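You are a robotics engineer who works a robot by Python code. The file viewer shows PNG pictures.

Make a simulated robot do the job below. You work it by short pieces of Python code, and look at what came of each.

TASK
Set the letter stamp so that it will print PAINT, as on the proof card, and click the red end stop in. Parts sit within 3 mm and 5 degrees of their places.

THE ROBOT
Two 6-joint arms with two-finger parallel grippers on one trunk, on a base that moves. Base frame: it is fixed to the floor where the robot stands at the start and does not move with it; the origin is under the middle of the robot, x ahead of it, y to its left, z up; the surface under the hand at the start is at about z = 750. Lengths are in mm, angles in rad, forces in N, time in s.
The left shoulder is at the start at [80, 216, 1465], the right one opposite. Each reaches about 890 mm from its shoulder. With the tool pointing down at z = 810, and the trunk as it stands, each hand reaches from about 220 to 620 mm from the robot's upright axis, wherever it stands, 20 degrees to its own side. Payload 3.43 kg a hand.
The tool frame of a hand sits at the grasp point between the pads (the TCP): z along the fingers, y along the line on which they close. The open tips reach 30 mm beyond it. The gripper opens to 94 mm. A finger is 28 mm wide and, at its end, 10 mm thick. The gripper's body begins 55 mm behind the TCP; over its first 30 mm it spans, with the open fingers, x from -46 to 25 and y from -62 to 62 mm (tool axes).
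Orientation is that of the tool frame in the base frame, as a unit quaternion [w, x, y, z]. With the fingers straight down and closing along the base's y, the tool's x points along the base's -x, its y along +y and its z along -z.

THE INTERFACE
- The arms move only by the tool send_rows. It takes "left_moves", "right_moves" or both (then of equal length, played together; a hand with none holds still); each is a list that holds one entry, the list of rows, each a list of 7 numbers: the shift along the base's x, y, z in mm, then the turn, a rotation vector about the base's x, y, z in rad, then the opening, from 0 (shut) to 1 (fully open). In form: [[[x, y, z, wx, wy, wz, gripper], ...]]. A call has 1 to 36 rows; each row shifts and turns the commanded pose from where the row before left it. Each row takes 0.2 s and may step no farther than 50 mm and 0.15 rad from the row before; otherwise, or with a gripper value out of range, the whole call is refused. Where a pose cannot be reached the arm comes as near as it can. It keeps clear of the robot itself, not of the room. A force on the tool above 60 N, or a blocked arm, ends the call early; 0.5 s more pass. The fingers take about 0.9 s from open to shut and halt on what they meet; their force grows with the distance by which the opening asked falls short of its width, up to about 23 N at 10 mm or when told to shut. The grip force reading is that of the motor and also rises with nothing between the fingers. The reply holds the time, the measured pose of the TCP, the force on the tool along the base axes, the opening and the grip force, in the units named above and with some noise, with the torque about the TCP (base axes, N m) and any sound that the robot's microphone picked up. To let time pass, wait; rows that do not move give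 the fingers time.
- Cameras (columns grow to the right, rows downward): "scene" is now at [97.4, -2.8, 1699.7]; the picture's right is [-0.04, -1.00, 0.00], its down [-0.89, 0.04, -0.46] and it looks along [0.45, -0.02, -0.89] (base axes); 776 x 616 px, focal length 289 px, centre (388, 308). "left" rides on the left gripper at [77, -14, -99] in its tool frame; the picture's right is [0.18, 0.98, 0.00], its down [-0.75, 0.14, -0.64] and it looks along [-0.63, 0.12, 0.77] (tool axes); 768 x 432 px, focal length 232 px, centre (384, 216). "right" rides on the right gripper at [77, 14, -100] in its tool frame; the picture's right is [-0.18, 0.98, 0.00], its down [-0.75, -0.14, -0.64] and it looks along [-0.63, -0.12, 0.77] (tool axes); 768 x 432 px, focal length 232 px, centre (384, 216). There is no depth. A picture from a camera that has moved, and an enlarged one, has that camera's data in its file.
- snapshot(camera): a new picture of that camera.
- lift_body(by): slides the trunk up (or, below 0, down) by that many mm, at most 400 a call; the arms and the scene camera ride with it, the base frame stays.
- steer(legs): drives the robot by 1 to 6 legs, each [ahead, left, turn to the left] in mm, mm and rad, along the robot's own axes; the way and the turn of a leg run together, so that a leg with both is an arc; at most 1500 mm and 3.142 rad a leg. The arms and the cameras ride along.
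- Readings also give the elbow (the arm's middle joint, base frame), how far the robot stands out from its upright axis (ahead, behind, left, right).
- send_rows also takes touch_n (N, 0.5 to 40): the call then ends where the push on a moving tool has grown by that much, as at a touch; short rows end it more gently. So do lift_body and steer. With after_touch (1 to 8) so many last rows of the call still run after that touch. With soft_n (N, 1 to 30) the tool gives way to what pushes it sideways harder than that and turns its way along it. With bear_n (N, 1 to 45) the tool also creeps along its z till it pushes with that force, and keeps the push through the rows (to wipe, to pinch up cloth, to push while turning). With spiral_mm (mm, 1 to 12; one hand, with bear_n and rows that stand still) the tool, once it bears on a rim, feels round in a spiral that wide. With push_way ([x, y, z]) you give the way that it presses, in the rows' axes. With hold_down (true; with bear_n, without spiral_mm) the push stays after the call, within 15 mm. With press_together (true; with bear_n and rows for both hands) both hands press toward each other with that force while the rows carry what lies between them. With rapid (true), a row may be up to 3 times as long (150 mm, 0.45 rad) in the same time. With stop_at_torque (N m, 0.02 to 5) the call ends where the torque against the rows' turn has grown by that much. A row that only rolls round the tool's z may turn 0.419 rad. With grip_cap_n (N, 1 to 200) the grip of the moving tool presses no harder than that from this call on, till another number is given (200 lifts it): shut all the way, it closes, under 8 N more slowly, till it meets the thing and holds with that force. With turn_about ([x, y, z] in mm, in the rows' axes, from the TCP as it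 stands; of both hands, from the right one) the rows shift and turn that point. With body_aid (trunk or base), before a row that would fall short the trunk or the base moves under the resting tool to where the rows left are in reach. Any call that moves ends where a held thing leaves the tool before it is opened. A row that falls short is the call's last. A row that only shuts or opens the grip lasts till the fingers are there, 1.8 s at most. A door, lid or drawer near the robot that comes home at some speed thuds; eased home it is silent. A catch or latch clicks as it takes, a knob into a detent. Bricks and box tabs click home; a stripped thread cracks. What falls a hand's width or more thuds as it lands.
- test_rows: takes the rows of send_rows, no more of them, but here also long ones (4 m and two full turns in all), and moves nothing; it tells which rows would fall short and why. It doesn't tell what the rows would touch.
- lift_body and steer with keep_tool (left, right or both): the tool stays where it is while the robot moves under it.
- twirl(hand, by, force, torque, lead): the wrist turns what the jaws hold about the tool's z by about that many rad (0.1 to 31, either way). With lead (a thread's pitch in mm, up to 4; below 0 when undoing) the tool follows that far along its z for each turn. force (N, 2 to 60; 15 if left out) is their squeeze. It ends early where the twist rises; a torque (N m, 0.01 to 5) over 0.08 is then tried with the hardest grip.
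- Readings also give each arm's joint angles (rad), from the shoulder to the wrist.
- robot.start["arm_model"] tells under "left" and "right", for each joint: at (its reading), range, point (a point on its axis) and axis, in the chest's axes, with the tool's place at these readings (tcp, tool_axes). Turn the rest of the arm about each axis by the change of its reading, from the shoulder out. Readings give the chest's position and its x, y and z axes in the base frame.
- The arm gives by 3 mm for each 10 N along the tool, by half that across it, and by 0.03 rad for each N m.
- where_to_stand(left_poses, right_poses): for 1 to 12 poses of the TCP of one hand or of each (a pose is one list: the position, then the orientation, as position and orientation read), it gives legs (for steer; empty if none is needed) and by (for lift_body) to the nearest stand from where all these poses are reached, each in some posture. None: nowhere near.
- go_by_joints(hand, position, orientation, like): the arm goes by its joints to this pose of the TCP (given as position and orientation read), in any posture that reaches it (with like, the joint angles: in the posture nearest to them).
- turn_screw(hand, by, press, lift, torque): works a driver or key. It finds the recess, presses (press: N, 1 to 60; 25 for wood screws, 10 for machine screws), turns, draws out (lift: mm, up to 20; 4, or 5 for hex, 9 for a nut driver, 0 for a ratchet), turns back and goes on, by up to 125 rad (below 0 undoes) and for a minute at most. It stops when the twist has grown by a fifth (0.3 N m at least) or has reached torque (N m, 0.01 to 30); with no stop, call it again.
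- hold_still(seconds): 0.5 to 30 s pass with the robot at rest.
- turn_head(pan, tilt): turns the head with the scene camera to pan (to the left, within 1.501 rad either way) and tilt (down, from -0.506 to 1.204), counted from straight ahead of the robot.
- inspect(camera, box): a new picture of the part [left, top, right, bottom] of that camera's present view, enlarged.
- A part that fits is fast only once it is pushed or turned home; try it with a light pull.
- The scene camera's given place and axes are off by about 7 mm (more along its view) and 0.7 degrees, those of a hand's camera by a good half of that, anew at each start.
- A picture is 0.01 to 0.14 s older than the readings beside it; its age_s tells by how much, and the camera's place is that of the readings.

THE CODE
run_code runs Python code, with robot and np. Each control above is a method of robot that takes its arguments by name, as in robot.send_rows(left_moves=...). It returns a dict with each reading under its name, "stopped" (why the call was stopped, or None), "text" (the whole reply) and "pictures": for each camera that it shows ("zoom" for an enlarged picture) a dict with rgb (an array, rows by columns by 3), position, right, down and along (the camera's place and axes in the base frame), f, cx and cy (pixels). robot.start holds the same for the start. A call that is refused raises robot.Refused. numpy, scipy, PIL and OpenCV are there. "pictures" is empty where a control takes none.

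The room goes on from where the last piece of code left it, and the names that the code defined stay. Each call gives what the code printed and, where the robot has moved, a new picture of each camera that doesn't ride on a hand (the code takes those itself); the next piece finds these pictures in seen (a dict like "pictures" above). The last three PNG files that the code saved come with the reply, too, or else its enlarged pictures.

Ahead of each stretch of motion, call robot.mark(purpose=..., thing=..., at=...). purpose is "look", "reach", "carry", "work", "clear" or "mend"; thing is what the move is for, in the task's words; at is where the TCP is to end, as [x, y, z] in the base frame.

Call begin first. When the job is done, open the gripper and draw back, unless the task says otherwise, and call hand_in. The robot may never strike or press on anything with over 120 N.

Request:
begin()

```text
The code runs in /workdir/runs/start0.
time: 0.0
left_position: [512.7, 235.5, 1020.6]
left_orientation: [-0.001, 0.001, 1.0, 0.0]
left_contact_force: [0.7, 0.6, 0.4]
left_moment: [0.03, 0.01, 0.01]
left_grip_width: 93.7
left_finger_force: 0.1
left_joint angles: [0.047, 0.262, 0.0, 1.747, 0.0, -2.009, -0.047]
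left_elbow: [207.6, 222.9, 1122.8]
right_position: [609.9, -217.5, 1073.9]
right_orientation: [-0.001, 0.0, 1.0, 0.0]
right_contact_force: [0.0, 0.2, 0.5]
right_moment: [0.01, 0.02, 0.0]
right_grip_width: 93.7
right_finger_force: 0.1
right_joint angles: [0.002, 0.569, 0.0, 1.438, 0.0, -2.005, -0.002]
right_elbow: [303.7, -219.3, 1175.7]
trunk travel left (down, up): [-796.0, 44.0]
robot x, y, heading: [-3.5, -4.8, 0.001]
stands out: [656.0, 332.0, 305.0, 304.0]
chest position: [1.2, -0.7, 1463.5]
chest axes: [[1.0, 0.0, -0.0003], [0.0, 1.0, 0.0], [0.0003, 0.0, 1.0]]
head pan, tilt: [-0.042, 1.098]
at 0 s; pictures: scene
```

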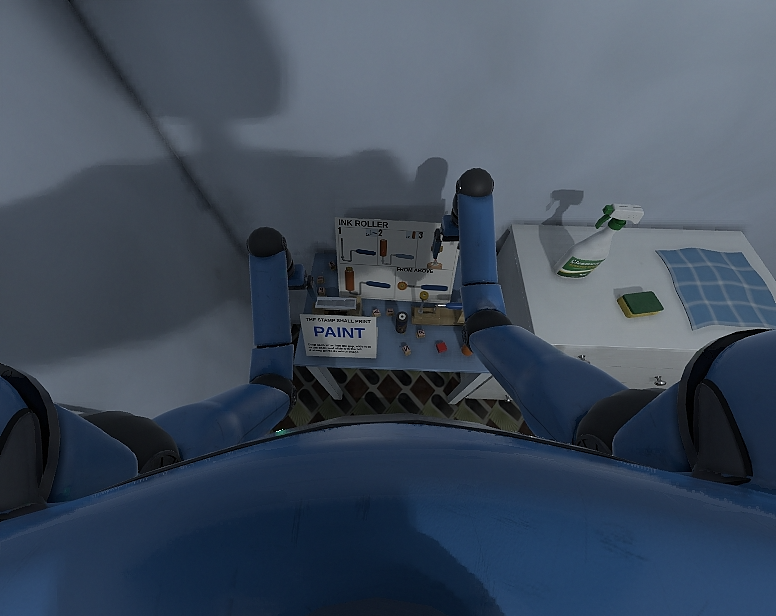

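```python
from PIL import Image
def save(p,n,s=1):
    im=Image.fromarray(np.asarray(p['rgb']).astype(np.uint8))
    if s!=1: im=im.resize((int(im.width*s),int(im.height*s)),Image.LANCZOS)
    im.save(n)
r=robot.inspect(camera='scene',box=[285,205,505,385]); z=r['pictures']['zoom']; save(z,'a.png'); print({k:v for k,v in z.items() if k!='rgb'},z['rgb'].shape)
L0=robot.snapshot(camera='left')['pictures']['left']; save(L0,'l.png',1.6)
R0=robot.snapshot(camera='right')['pictures']['right']; save(R0,'r.png',1.6)
print(robot.start.keys())
```

```text
{'position': array([  97.4,   -2.8, 1699.7]), 'right': array([-0.0413, -0.9991,  0.    ]), 'down': array([-0.8896,  0.0368, -0.4553]), 'along': array([ 0.4549, -0.0188, -0.8903]), 'f': 989.3, 'cx': 364.0, 'cy': 352.5, 'age_s': 0.021} (616, 776, 3)
dict_keys(['stopped', 'text', 'time', 'left_position', 'left_orientation', 'left_contact_force', 'left_moment', 'left_grip_width', 'left_finger_force', 'left_joint angles', 'left_elbow', 'right_position', 'right_orientation', 'right_contact_force', 'right_moment', 'right_grip_width', 'right_finger_force', 'right_joint angles', 'right_elbow', 'trunk travel left (down, up)', 'robot x, y, heading', 'stands out', 'chest position', 'chest axes', 'head pan, tilt', 'pictures', 'arm_model'])
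at 0 s; pictures: a.png, l.png, r.png
```

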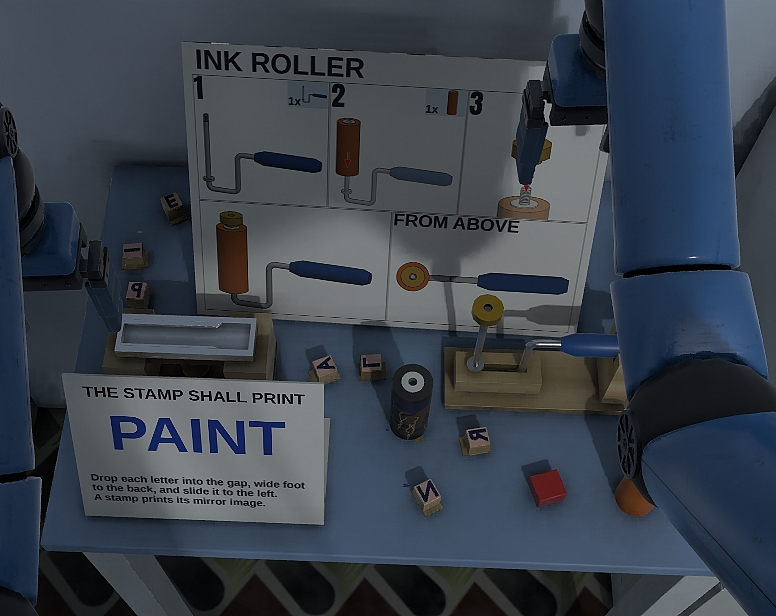

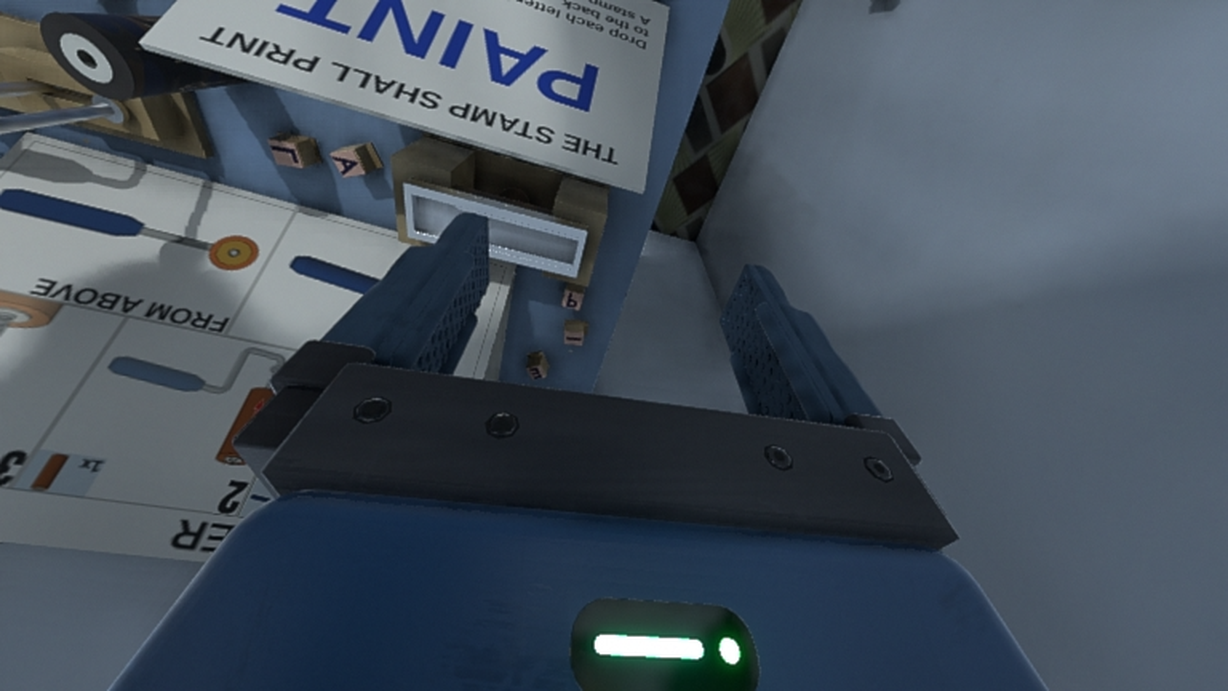

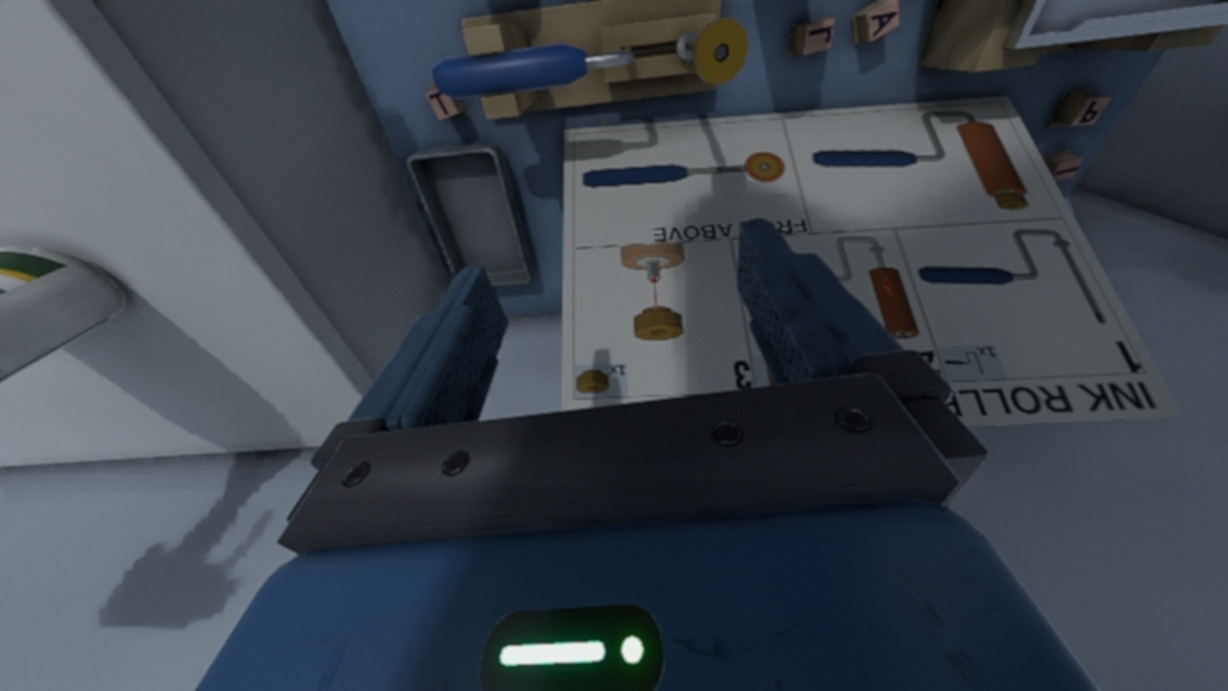

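```python
def zoom(cam,box,n,s=1):
    z=robot.inspect(camera=cam,box=box)['pictures']['zoom']; save(z,n,s); return z
zs1=zoom('scene',[305,270,375,325],'a.png',1.5)
zl1=zoom('left',[230,70,410,200],'b.png',1.8)
zs2=zoom('scene',[365,295,455,365],'c.png',1.5)
```

```text
at 0 s; pictures: a.png, b.png, c.png
```

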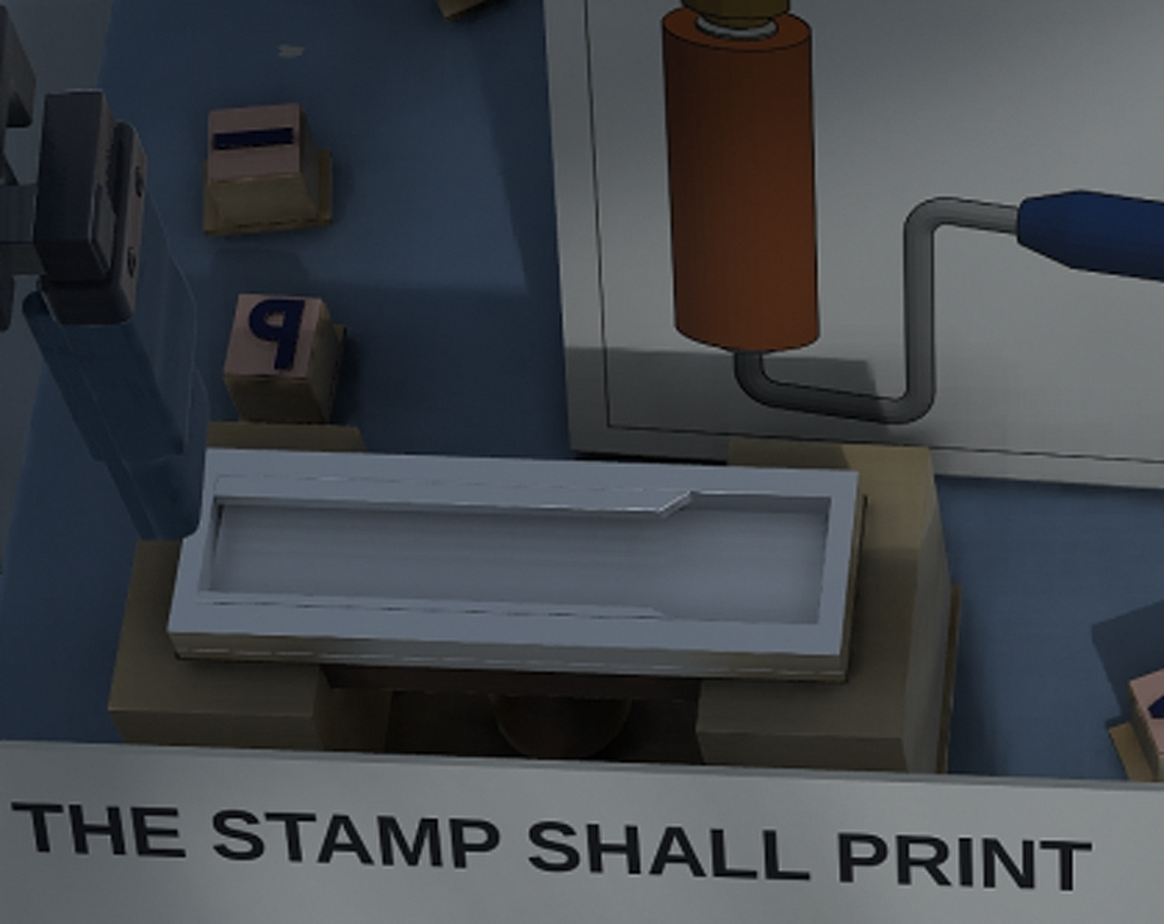

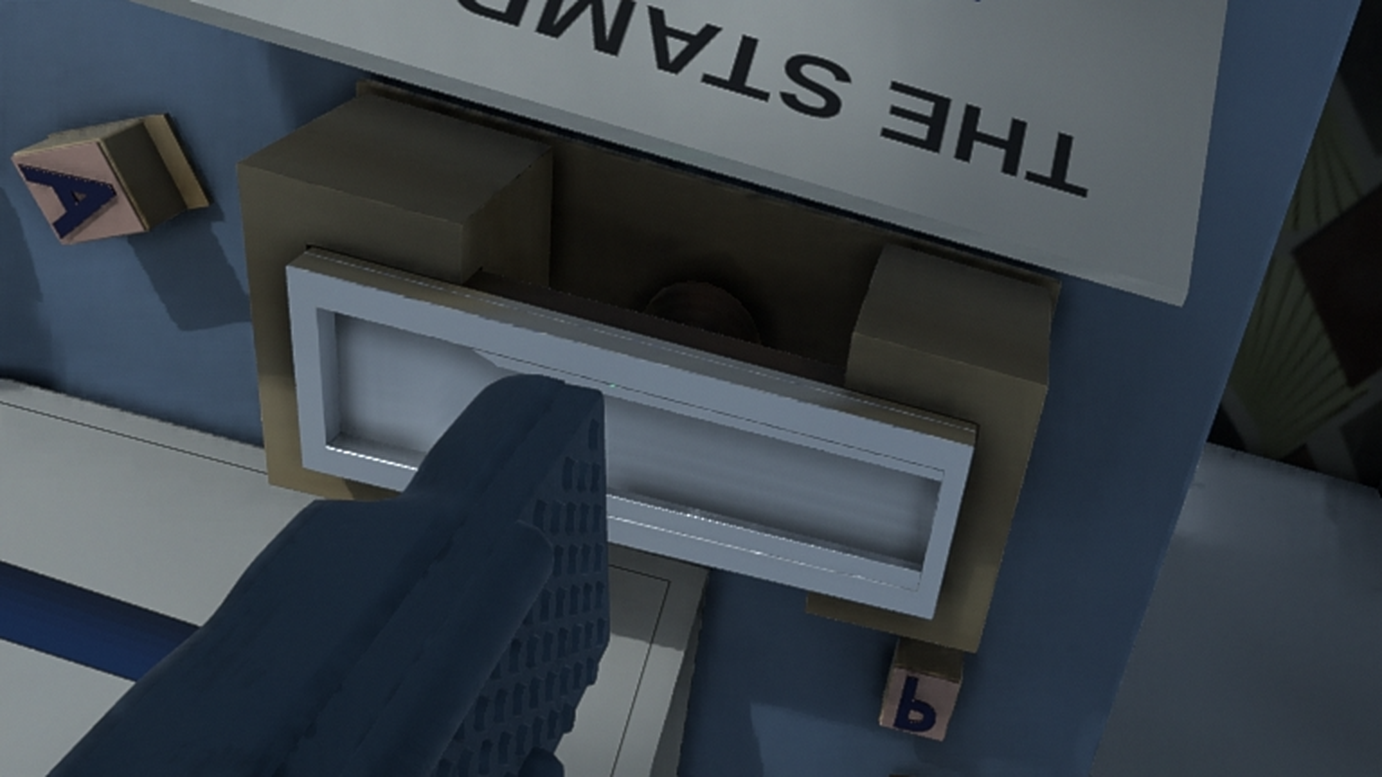

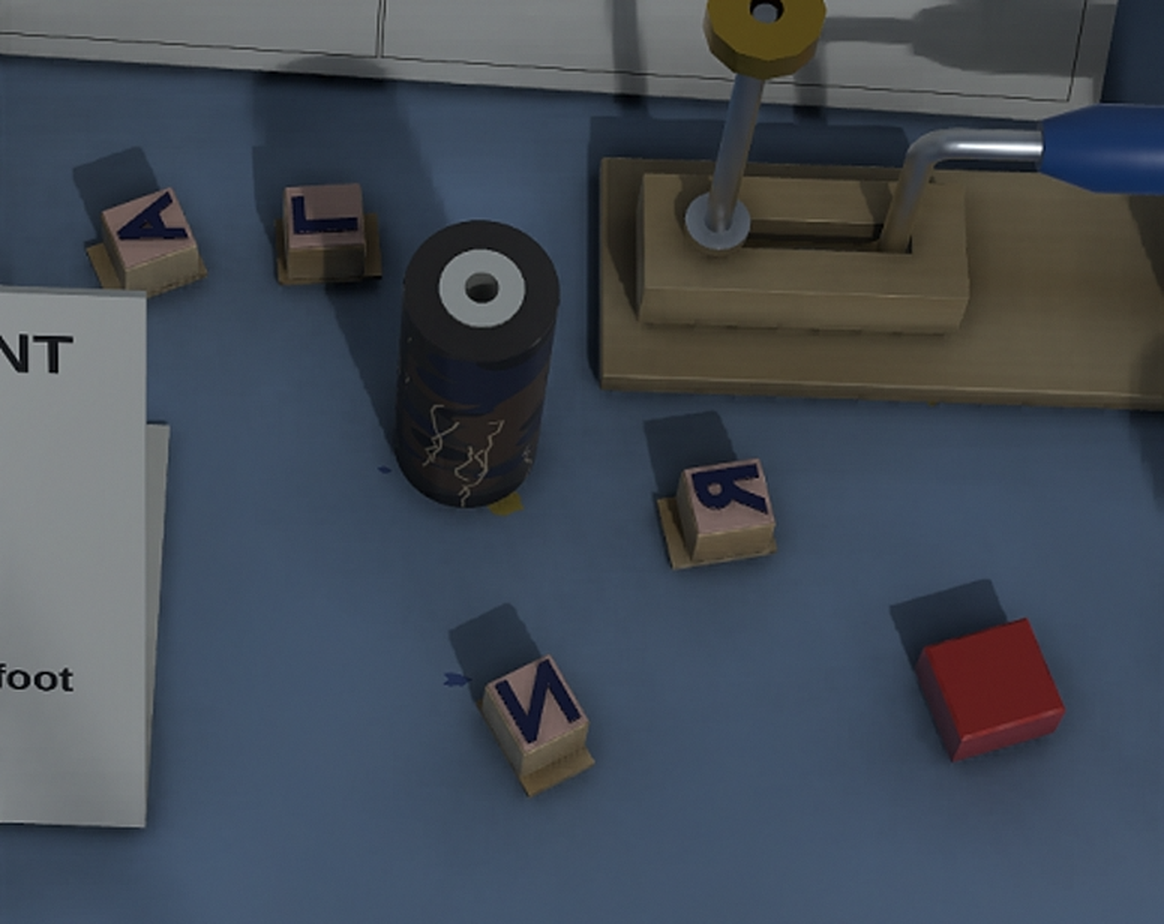

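```python
zr1=zoom('right',[235,20,363,110],'a.png',1.6)
zl2=zoom('left',[310,165,410,245],'b.png',1.6)
zs3=zoom('scene',[295,305,385,365],'c.png',1.5)
for z in (zs1,zl1,zs2,zr1,zl2,zs3): print({k:v for k,v in z.items() if k!='rgb'},z['rgb'].shape)
print(robot.start['arm_model'])
```

```text
{'position': array([  97.4,   -2.8, 1699.7]), 'right': array([-0.0413, -0.9991,  0.    ]), 'down': array([-0.8896,  0.0368, -0.4553]), 'along': array([ 0.4549, -0.0188, -0.8903]), 'f': 3204.6, 'cx': 920.1, 'cy': 424.4, 'age_s': 0.021} (616, 776, 3)
{'position': array([ 435.5,  221.9, 1121.2]), 'right': array([-0.1839,  0.9829, -0.    ]), 'down': array([0.754 , 0.1412, 0.6416]), 'along': array([ 0.6306,  0.118 , -0.7671]), 'f': 771.4, 'cx': 596.7, 'cy': 485.2, 'age_s': 0.03} (432, 768, 3)
{'position': array([  97.4,   -2.8, 1699.7]), 'right': array([-0.0413, -0.9991,  0.    ]), 'down': array([-0.8896,  0.0368, -0.4553]), 'along': array([ 0.4549, -0.0188, -0.8903]), 'f': 2492.4, 'cx': 198.3, 'cy': 118.3, 'age_s': 0.021} (616, 776, 3)
{'position': array([ 533. , -202.2, 1172.2]), 'right': array([ 1.850e-01,  9.827e-01, -9.000e-04]), 'down': array([ 0.7536, -0.1413,  0.642 ]), 'along': array([ 0.6308, -0.1194, -0.7667]), 'f': 1114.2, 'cx': 792.0, 'cy': 940.8, 'age_s': 0.031} (432, 768, 3)
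{'position': array([ 435.5,  221.9, 1121.2]), 'right': array([-0.1839,  0.9829, -0.    ]), 'down': array([0.754 , 0.1412, 0.6416]), 'along': array([ 0.6306,  0.118 , -0.7671]), 'f': 1253.5, 'cx': 513.6, 'cy': 275.4, 'age_s': 0.03} (432, 768, 3)
{'position': array([  97.4,   -2.8, 1699.7]), 'right': array([-0.0413, -0.9991,  0.    ]), 'down': array([-0.8896,  0.0368, -0.4553]), 'along': array([ 0.4549, -0.0188, -0.8903]), 'f': 2492.4, 'cx': 801.9, 'cy': 75.2, 'age_s': 0.021} (616, 776, 3)
{'left': {'at': [0.04625, 0.26232, 0.0, 1.74673, 0.0, -2.00905, -0.04625], 'range': [[-1.8675, 1.8675], [-1.15192, 2.16421], [0.0, 0.0], [0.03491, 2.56563], [-2.86234, 2.86234], [-2.00713, 2.00713], [-3.00197, 3.00197]], 'point': [[79.6, 215.6, 102.1], [79.6, 215.6, 0.2], [107.8, 216.9, -104.8], [209.3, 221.6, -340.2], [316.9, 226.6, -330.5], [512.2, 235.7, -238.8], [512.2, 235.7, -308.8]], 'axis': [[-0.0003, 0.0, 1.0], [0.0463, -0.9989, 0.0], [0.0, 0.0, 0.0], [0.0463, -0.9989, 0.0], [-0.9044, -0.0419, -0.4246], [0.0463, -0.9989, 0.0], [-0.0002, 0.0, 1.0]], 'slides': [False, False, False, False, False, False, False], 'tcp': [512.2, 235.7, -443.8], 'tool_axes': [[-1.0, 0.0, -0.0002], [0.0, 1.0, 0.0], [0.0002, 0.0, -1.0]]}, 'right': {'at': [0.00175, 0.56898, 0.0, 1.43728, -0.00017, -2.00608, -0.00175], 'range': [[-1.8675, 1.8675], [-1.15192, 2.16421], [0.0, 0.0], [0.03491, 2.56563], [-2.86234, 2.86234], [-2.00713, 2.00713], [-3.00197, 3.00197]], 'point': [[79.6, -215.6, 102.1], [79.6, -215.6, 0.2], [138.2, -215.7, -91.4], [306.1, -216.0, -285.1], [413.9, -216.2, -275.8], [609.6, -216.6, -184.7], [609.6, -216.6, -254.7]], 'axis': [[0.0003, 0.0, -1.0], [-0.0018, -1.0, 0.0], [0.0, 0.0, 0.0], [-0.0018, -1.0, 0.0], [0.9066, -0.0016, 0.422], [-0.0018, -1.0, 0.0001], [0.0003, -0.0001, -1.0]], 'slides':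 [False, False, False, False, False, False, False], 'tcp': [609.7, -216.6, -389.7], 'tool_axes': [[-1.0, 0.0001, -0.0003], [0.0001, 1.0, -0.0001], [0.0003, -0.0001, -1.0]]}}
at 0 s; pictures: a.png, b.png, c.png
```

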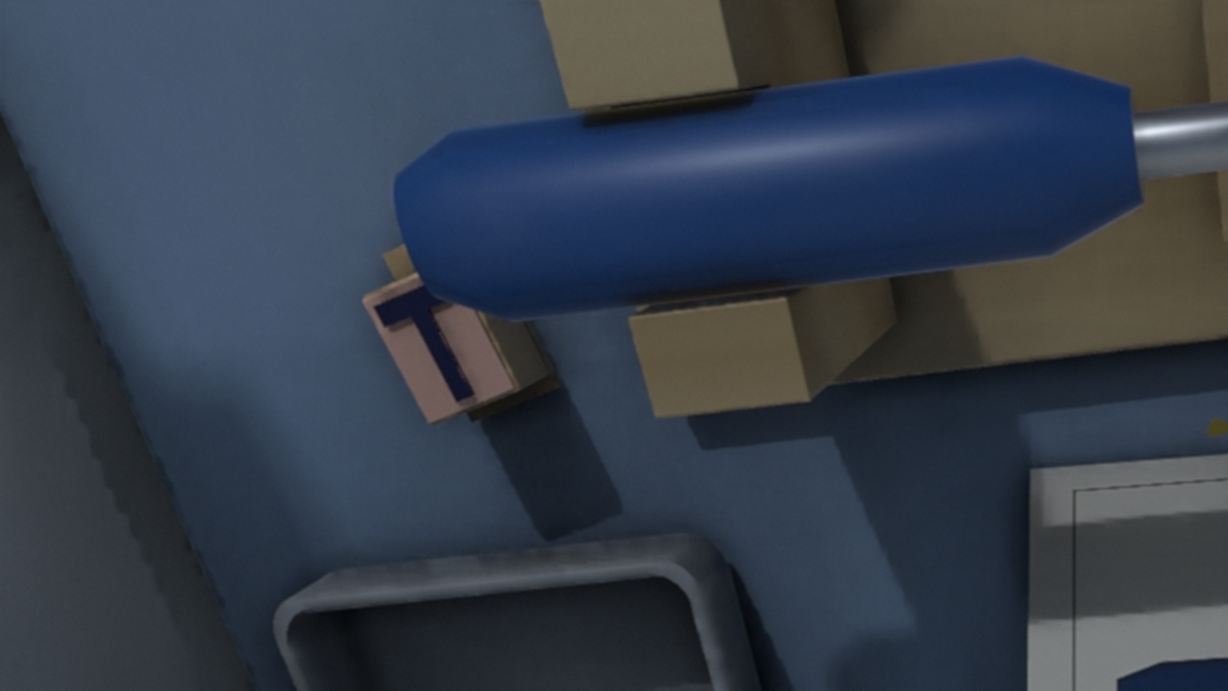

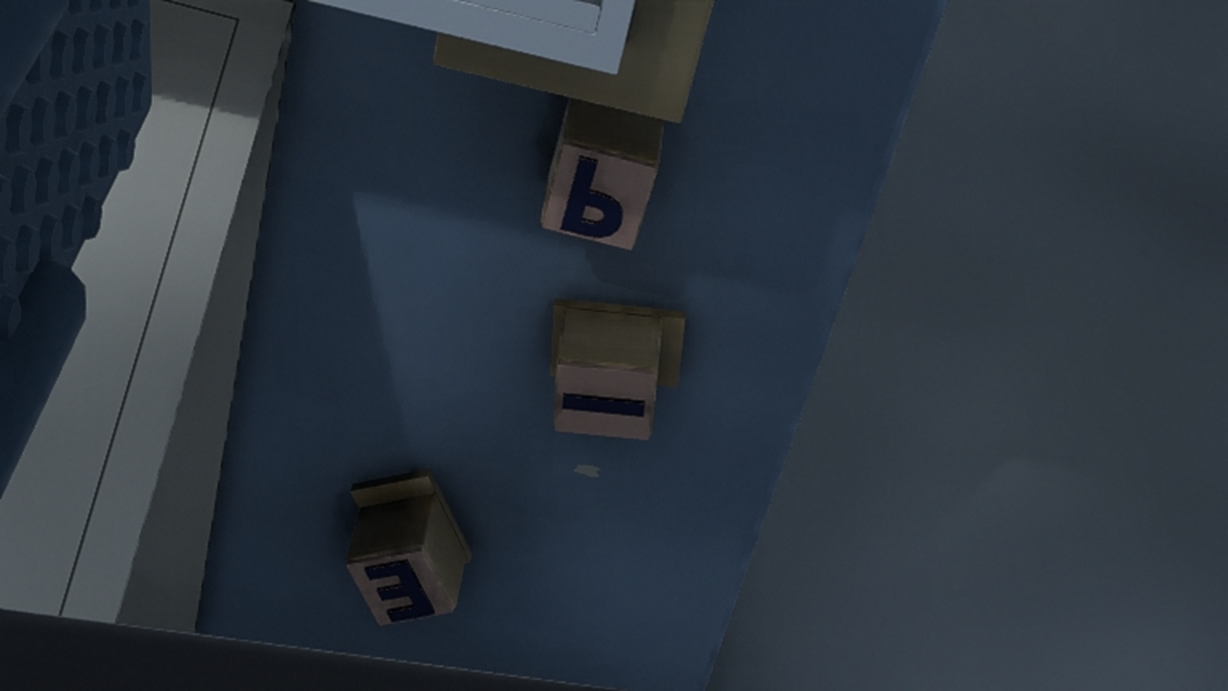

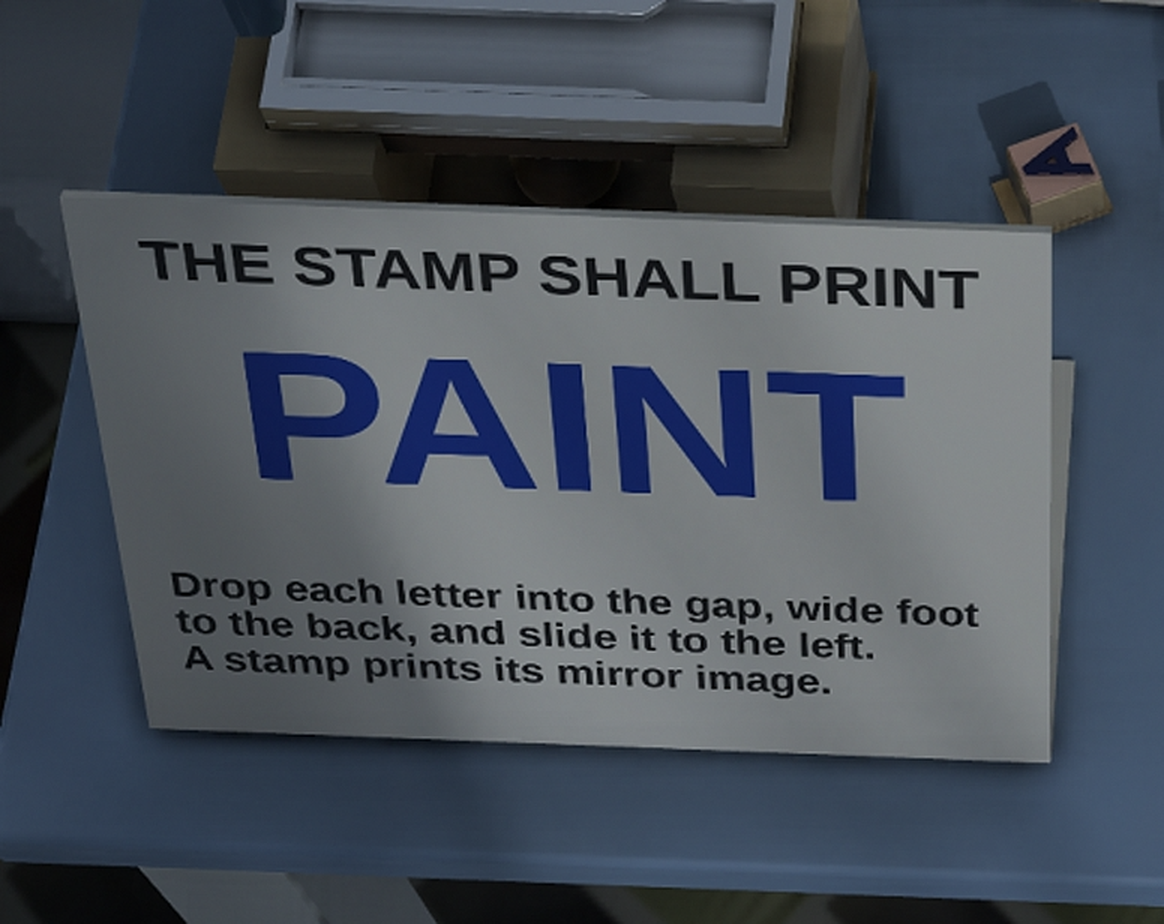

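```python
np.set_printoptions(precision=1,suppress=True)
def ray(p,u,v,s=1):
    u=(u+0.5)/s-0.5 if s!=1 else u; v=(v+0.5)/s-0.5 if s!=1 else v
    d=np.array(p['along'])+np.array(p['right'])*(u-p['cx'])/p['f']+np.array(p['down'])*(v-p['cy'])/p['f']
    return np.array(p['position'],float),d/np.linalg.norm(d)
def onz(p,u,v,z,s=1):
    o,d=ray(p,u,v,s); return o+d*(z-o[2])/d[2]
def tri(*rays):
    A=np.zeros((3,3));b=np.zeros(3)
    for o,d in rays:
        M=np.eye(3)-np.outer(d,d);A+=M;b+=M@o
    x=np.linalg.solve(A,b)
    return x,[round(float(np.linalg.norm(np.cross(x-o,d))),1) for o,d in rays]
def proj(p,X,s=1):
    d=np.array(X,float)-p['position']; w=d@p['along']
    return np.array([(p['cx']+p['f']*(d@p['right'])/w+.5)*s-.5,(p['cy']+p['f']*(d@p['down'])/w+.5)*s-.5]).T
pairs={'stamp FR':((842,656),(286,266)),'stamp BR':((858,472),(302,467)),'stamp FL':((168,631),(974,445)),'stamp BL':((207,449),(934,619)),
'P top BL':((238,294),(944,741)),'P top BR':((322,296),(880,725)),'cradle FR':((903,738),(238,163)),'cradle BR':((930,449),(270,484))}
for k,(a,b) in pairs.items(): print(k,*tri(ray(zs1,*a,1.5),ray(zl1,*b,1.8)))
print('card TL',*tri(ray(zs3,62,192,1.5),ray(zl1,1184,304,1.8)))
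print('A top',*tri(ray(zs2,102,210,1.5),ray(zl1,146,231,1.8)))
print('A foot',*tri(ray(zs2,86,248,1.5),ray(zl1,209,206,1.8)))
print('I foot',*tri(ray(zs1,203,232,1.5),ray(zl2,685,316,1.6)))
print('I top',*tri(ray(zs1,210,110,1.5),ray(zl2,649,438,1.6)))
S0=robot.start['pictures']['scene']
print('knob',*tri(ray(zs2,766,10,1.5),ray(R0,722,52,1.6)))
print('A ctr R',*tri(ray(zs2,150,228,1.5),ray(R0,882,18,1.6)))
print('roller top',*tri(ray(zs2,482,287,1.5),ray(L0,87,59,1.6)))
z0={'position':S0['position'],'right':S0['right'],'down':S0['down'],'along':S0['along'],'f':989.3,'cx':364.,'cy':352.5}
print('sheet TL',*tri(ray(z0,181,42),ray(R0,1180,415,1.6)))
print('sheet BL',*tri(ray(zs1,569,449,1.5),ray(R0,1007,97,1.6)))
print('sheet BR',*tri(ray(z0,577,338),ray(R0,565,129,1.6)))
for k,(p,u,v,s) in {'T':(zr1,440,345,1.6),'N':(zs2,536,700,1.5),'A':(zs2,150,228,1.5),'I':(zs1,254,141,1.5),'P':(zs1,275,335,1.5),'red':(zs2,990,675,1.5),'R':(zs2,727,498,1.5),'L':(zs2,322,215,1.5)}.items(): print(k,onz(p,u,v,775,s))
```

```text
stamp FR [542.   86.9 836.8] [3.2, 3.2]
stamp BR [582.7  84.3 839.8] [3.2, 3.2]
stamp FL [555.6 223.9 831.8] [3.1, 3.1]
stamp BL [597.  219.5 834.5] [3.5, 3.5]
P top BL [656.7 225.8 797.4] [3.3, 3.3]
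P top BR [656.8 207.7 794.6] [3.0, 3.0]
cradle FR [528.6  75.5 825. ] [3.0, 3.0]
cradle BR [594.5  70.6 827.7] [3.4, 3.4]
card TL [503.3 254.4 888.5] [2.0, 2.0]
A top [560.8  31.4 783.8] [2.8, 2.8]
A foot [559.2  36.6 764.4] [3.1, 3.1]
I foot [681.  238.2 784.1] [3.0, 3.0]
I top [700.6 234.3 802.3] [2.5, 2.5]
knob [ 553.4 -139.6  888.1] [1.3, 1.3]
A ctr R [563.9  19.2 758.4] [0.4, 0.4]
roller top [497.6 -65.7 858. ] [2.4, 2.4]
sheet TL [ 794.9  140.3 1004.6] [5.6, 5.6]
sheet BL [646.5 161.6 739.8] [2.6, 2.6]
sheet BR [ 597.7 -262.8  734.6] [4.1, 4.1]
T [ 551.2 -364.4  775. ]
N [415.3 -77.8 775. ]
A [556.  19. 775.]
I [707.4 229.1 775. ]
P [655.7 221.1 775. ]
red [ 417.3 -196.2  775. ]
R [ 469.5 -132.5  775. ]
L [558.  -28.6 775. ]
at 0 s; pictures: none, as the robot has not moved
```

```python
for i in range(3):
    r=robot.snapshot(camera='right'); print(r['text']); print(r['pictures']['right']['position'], list(r.keys()))
zf1=zoom('right',[200,130,360,290],'a.png',2)
zf2=zoom('right',[430,120,590,280],'b.png',2)
zr2=zoom('right',[250,0,506,144],'c.png',1.8)
print([m for m in dir(robot) if not m.startswith('_')])
```

```text
taken
[ 533.  -202.2 1172.2] ['stopped', 'text', 'taken', 'pictures']
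taken
[ 533.  -202.2 1172.2] ['stopped', 'text', 'taken', 'pictures']
taken
[ 533.  -202.2 1172.2] ['stopped', 'text', 'taken', 'pictures']
['Refused', 'start']
at 0 s; pictures: a.png, b.png, c.png
```

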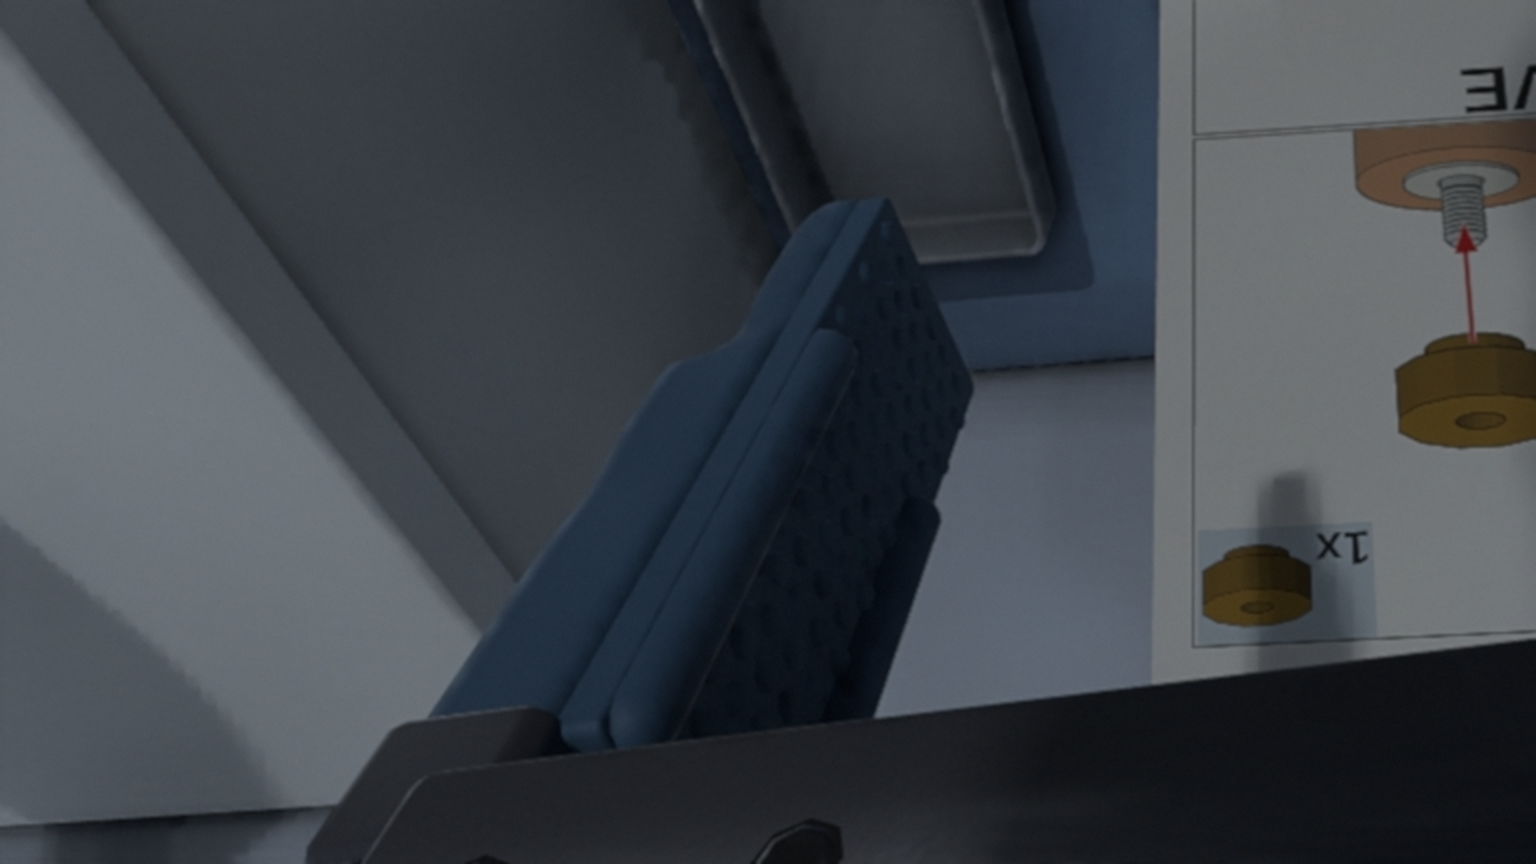

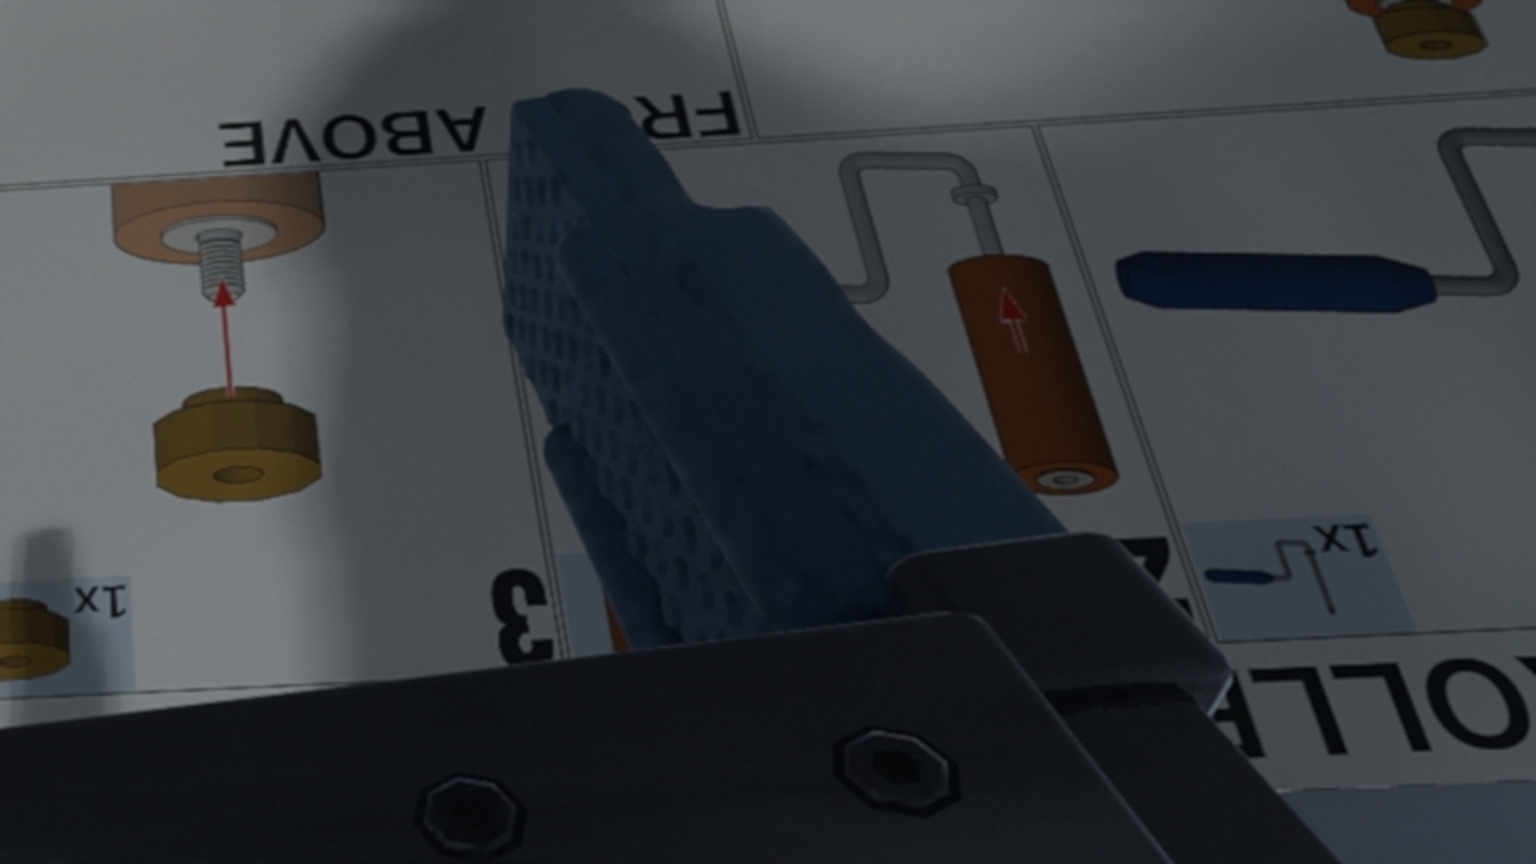

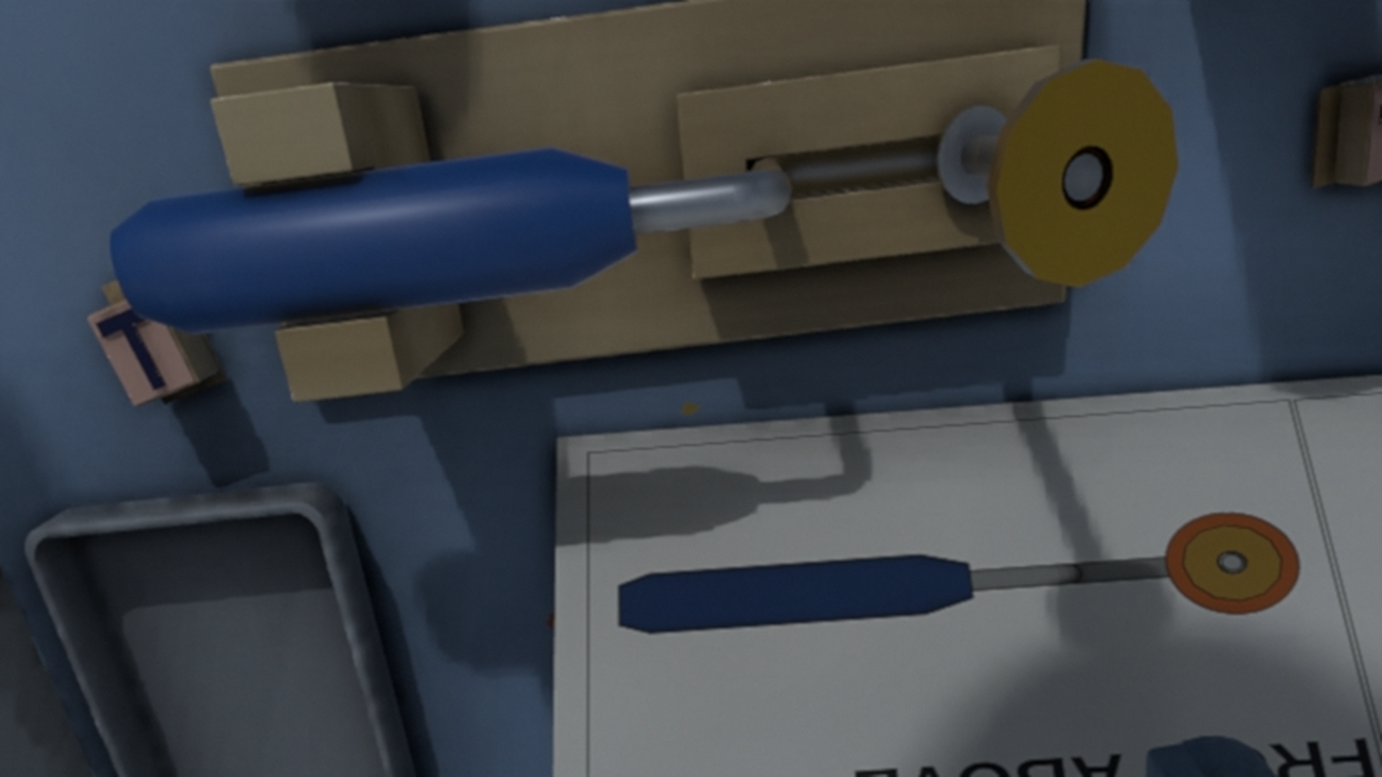

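```python
from scipy.spatial.transform import Rotation as Rot
from scipy.optimize import least_squares
def Rq(q): return Rot.from_quat([q[1],q[2],q[3],q[0]]).as_matrix()
st=robot.start
Rt=Rq(st['right_orientation']); pt=np.array(st['right_position'])
print(st['right_position'],st['right_orientation'])
def ony(p,u,v,y,s):
    o,d=ray(p,u,v,s); o=Rt.T@(o-pt); d=Rt.T@d; return o+d*(y-o[1])/d[1]
print(ony(zf1,889,198,-47,2),ony(zf1,974,385,-47,2),ony(zf2,513,102,47,2),ony(zf2,503,320,47,2))
h=tri(ray(zs2,1042,145,1.5),ray(zr2,632,210,1.8)); print('handle start',h)
print('knob',*tri(ray(zs2,766,10,1.5),ray(zr2,1087,177,1.8)))
print('base BL',*tri(ray(zs2,601,158,1.5),ray(zr2,1066,302,1.8)))
print('blk FR',*tri(ray(zs2,968,297,1.5),ray(zr2,678,96,1.8)))
print('blk BR',*tri(ray(zs2,964,184,1.5),ray(zr2,694,279,1.8)))
for zz in (820,830,840,850): print('handle end',onz(zr2,112,250,zz,1.8),'post',onz(zr2,277,330,zz,1.8),onz(zr2,294,401,zz,1.8),onz(zr2,212,99,zz,1.8))
print('plate corner',onz(zr2,211,66,758,1.8))
for uv in [(363,298),(429,423),(515,387)]: print('Ttop',onz(zr1,*uv,775,1.6))
for uv in [(383,255),(470,416),(556,375)]: print('Tfoot',onz(zr1,*uv,752,1.6))
print('cab',*tri(ray(S0,511,224),ray(R0,440,440,1.6)))
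for zz in (850,900,950): print('cab',onz(S0,511,224,zz),onz(S0,535,335,zz),onz(R0,85,0,zz,1.6),onz(R0,365,392,zz,1.6))
print('table edge',onz(R0,330,0,750,1.6),onz(R0,410,190,750,1.6))
print('tray',onz(zr2,30,540,780,1.8),onz(zr2,325,487,780,1.8))
```

```text
[609.9, -217.5, 1073.9] [-0.001, 0.0, 1.0, 0.0]
[ 18.8 -47.   31. ] [ -7.9 -47.   30.8] [23. 47. 21.] [-2.6 47.  22.3]
handle start (array([ 546. , -222. ,  822.6]), [3.7, 3.7])
knob [ 553.6 -139.5  887.8] [1.1, 1.1]
base BL [ 592.1 -112.3  735.3] [1.2, 1.2]
blk FR [ 528.3 -209.4  766.4] [3.8, 3.8]
blk BR [ 565.6 -213.3  761.5] [3.6, 3.6]
handle end [ 530.  -343.5  820. ] post [ 551.2 -312.9  820. ] [ 565.5 -314.7  820. ] [ 509.7 -309.6  820. ]
handle end [ 530.  -339.5  830. ] post [ 550.7 -309.7  830. ] [ 564.6 -311.5  830. ] [ 510.4 -306.5  830. ]
handle end [ 530.1 -335.5  840. ] post [ 550.2 -306.6  840. ] [ 563.7 -308.3  840. ] [ 511.1 -303.5  840. ]
handle end [ 530.2 -331.5  850. ] post [ 549.7 -303.4  850. ] [ 562.7 -305.1  850. ] [ 511.7 -300.4  850. ]
plate corner [ 499.8 -326.   758. ]
Ttop [ 541.8 -374.9  775. ]
Ttop [ 562.6 -372.5  775. ]
Ttop [ 560.1 -353.6  775. ]
Tfoot [ 536.6 -377.6  752. ]
Tfoot [ 564.7 -373.6  752. ]
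Tfoot [ 561.3 -353.3  752. ]
cab [ 836.4 -472.3  910.1] [12.9, 12.9]
cab [ 877.4 -512.4  850. ] [ 417.  -479.5  850. ] [ 453.8 -530.6  850. ] [ 814.6 -576.6  850. ]
cab [ 831.5 -482.4  900. ] [ 398.2 -451.5  900. ] [ 466.1 -479.6  900. ] [ 770.9 -518.5  900. ]
cab [ 785.6 -452.4  950. ] [ 379.3 -423.4  950. ] [ 478.4 -428.7  950. ] [ 727.2 -460.4  950. ]
table edge [ 467.1 -431.6  750. ] [ 619.6 -447.5  750. ]
tray [ 587.7 -416.   780. ] [ 590.4 -327.3  780. ]
at 0 s; pictures: none, as the robot has not moved
```

```python
AM=st['arm_model']
def fk(h,q):
    m=AM[h]; R=np.eye(3); t=np.zeros(3); pts=[]
    for i in range(7):
        a=np.array(m['axis'][i]); p=np.array(m['point'][i]); pts.append(R@p+t)
        if not a.any(): continue
        Ri=Rot.from_rotvec(a/np.linalg.norm(a)*(q[i]-m['at'][i])).as_matrix()
        t=R@(p-Ri@p)+t; R=R@Ri
    return R@np.array(m['tcp'])+t, R@np.array(m['tool_axes']).T, pts
Rdown=np.diag([-1.,1,-1])
def Ryaw(a): return Rot.from_rotvec([0,0,a]).as_matrix()@Rdown
# planar reach: TCP below the shoulder (min,max) by radius from the shoulder, tool vertical
m=AM['right']
res={}
for q1 in np.linspace(-1.1,2.1,200):
    for q3 in np.linspace(0.04,2.56,160):
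        if abs(q1+q3)>2.0: continue
        d1=q1-m['at'][1]; d2=d1+q3-m['at'][3]
        def rot(v,a): return np.array([v[0]*np.cos(a)-v[1]*np.sin(a),v[0]*np.sin(a)+v[1]*np.cos(a)])
        w=rot([226.5,-285.3],d1)+rot([303.5,100.4],d2)
        res.setdefault(int(round(w[0]/20))*20,[]).append(205-w[1])
for k in sorted(res):
    if k>=240: print(k,round(min(res[k])),round(max(res[k])))
```

```text
240 466 849
260 468 842
280 471 833
300 471 824
320 471 814
340 469 804
360 465 792
380 466 779
400 460 767
420 454 751
440 446 737
460 436 719
480 424 701
500 411 681
520 397 660
540 382 637
560 362 610
580 335 583
600 311 550
620 -62 512
640 -52 471
660 -5 416
680 71 341
at 0 s; pictures: none, as the robot has not moved
```

```python
print('floor corner',onz(L0,699,241,0,1.6),onz(L0,803,0,0,1.6),onz(L0,652,228,0,1.6))
print('scene floor/wall',onz(S0,60,406,0),onz(S0,100,411,0))
print('table left edge',onz(L0,733,0,750,1.6),onz(L0,592,388,750,1.6), onz(z0,112,165,750),onz(z0,42,550,750))
o,d=ray(S0,70,0);print(o,d); o,d=ray(S0,245,250);print(o,d)
zfl1=zoom('left',[215,110,375,270],'a.png',2)
zfl2=zoom('left',[410,140,570,300],'b.png',2)
zs4=zoom('scene',[0,100,420,450],'c.png',1.5)
```

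```text
floor corner [879.9 578.    0. ] [300.  620.2   0. ] [866.  420.4   0. ]
scene floor/wall [ 423.1 1831.2    0. ] [ 386.6 1595.3    0. ]
table left edge [400.1 303.4 750. ] [824.3 261.4 750. ] [846.3 267.4 750. ] [378.8 300.9 750. ]
[  97.4   -2.8 1699.7] [ 0.8  0.6 -0.2]
[  97.4   -2.8 1699.7] [ 0.6  0.4 -0.7]
at 0 s; pictures: a.png, b.png, c.png
```

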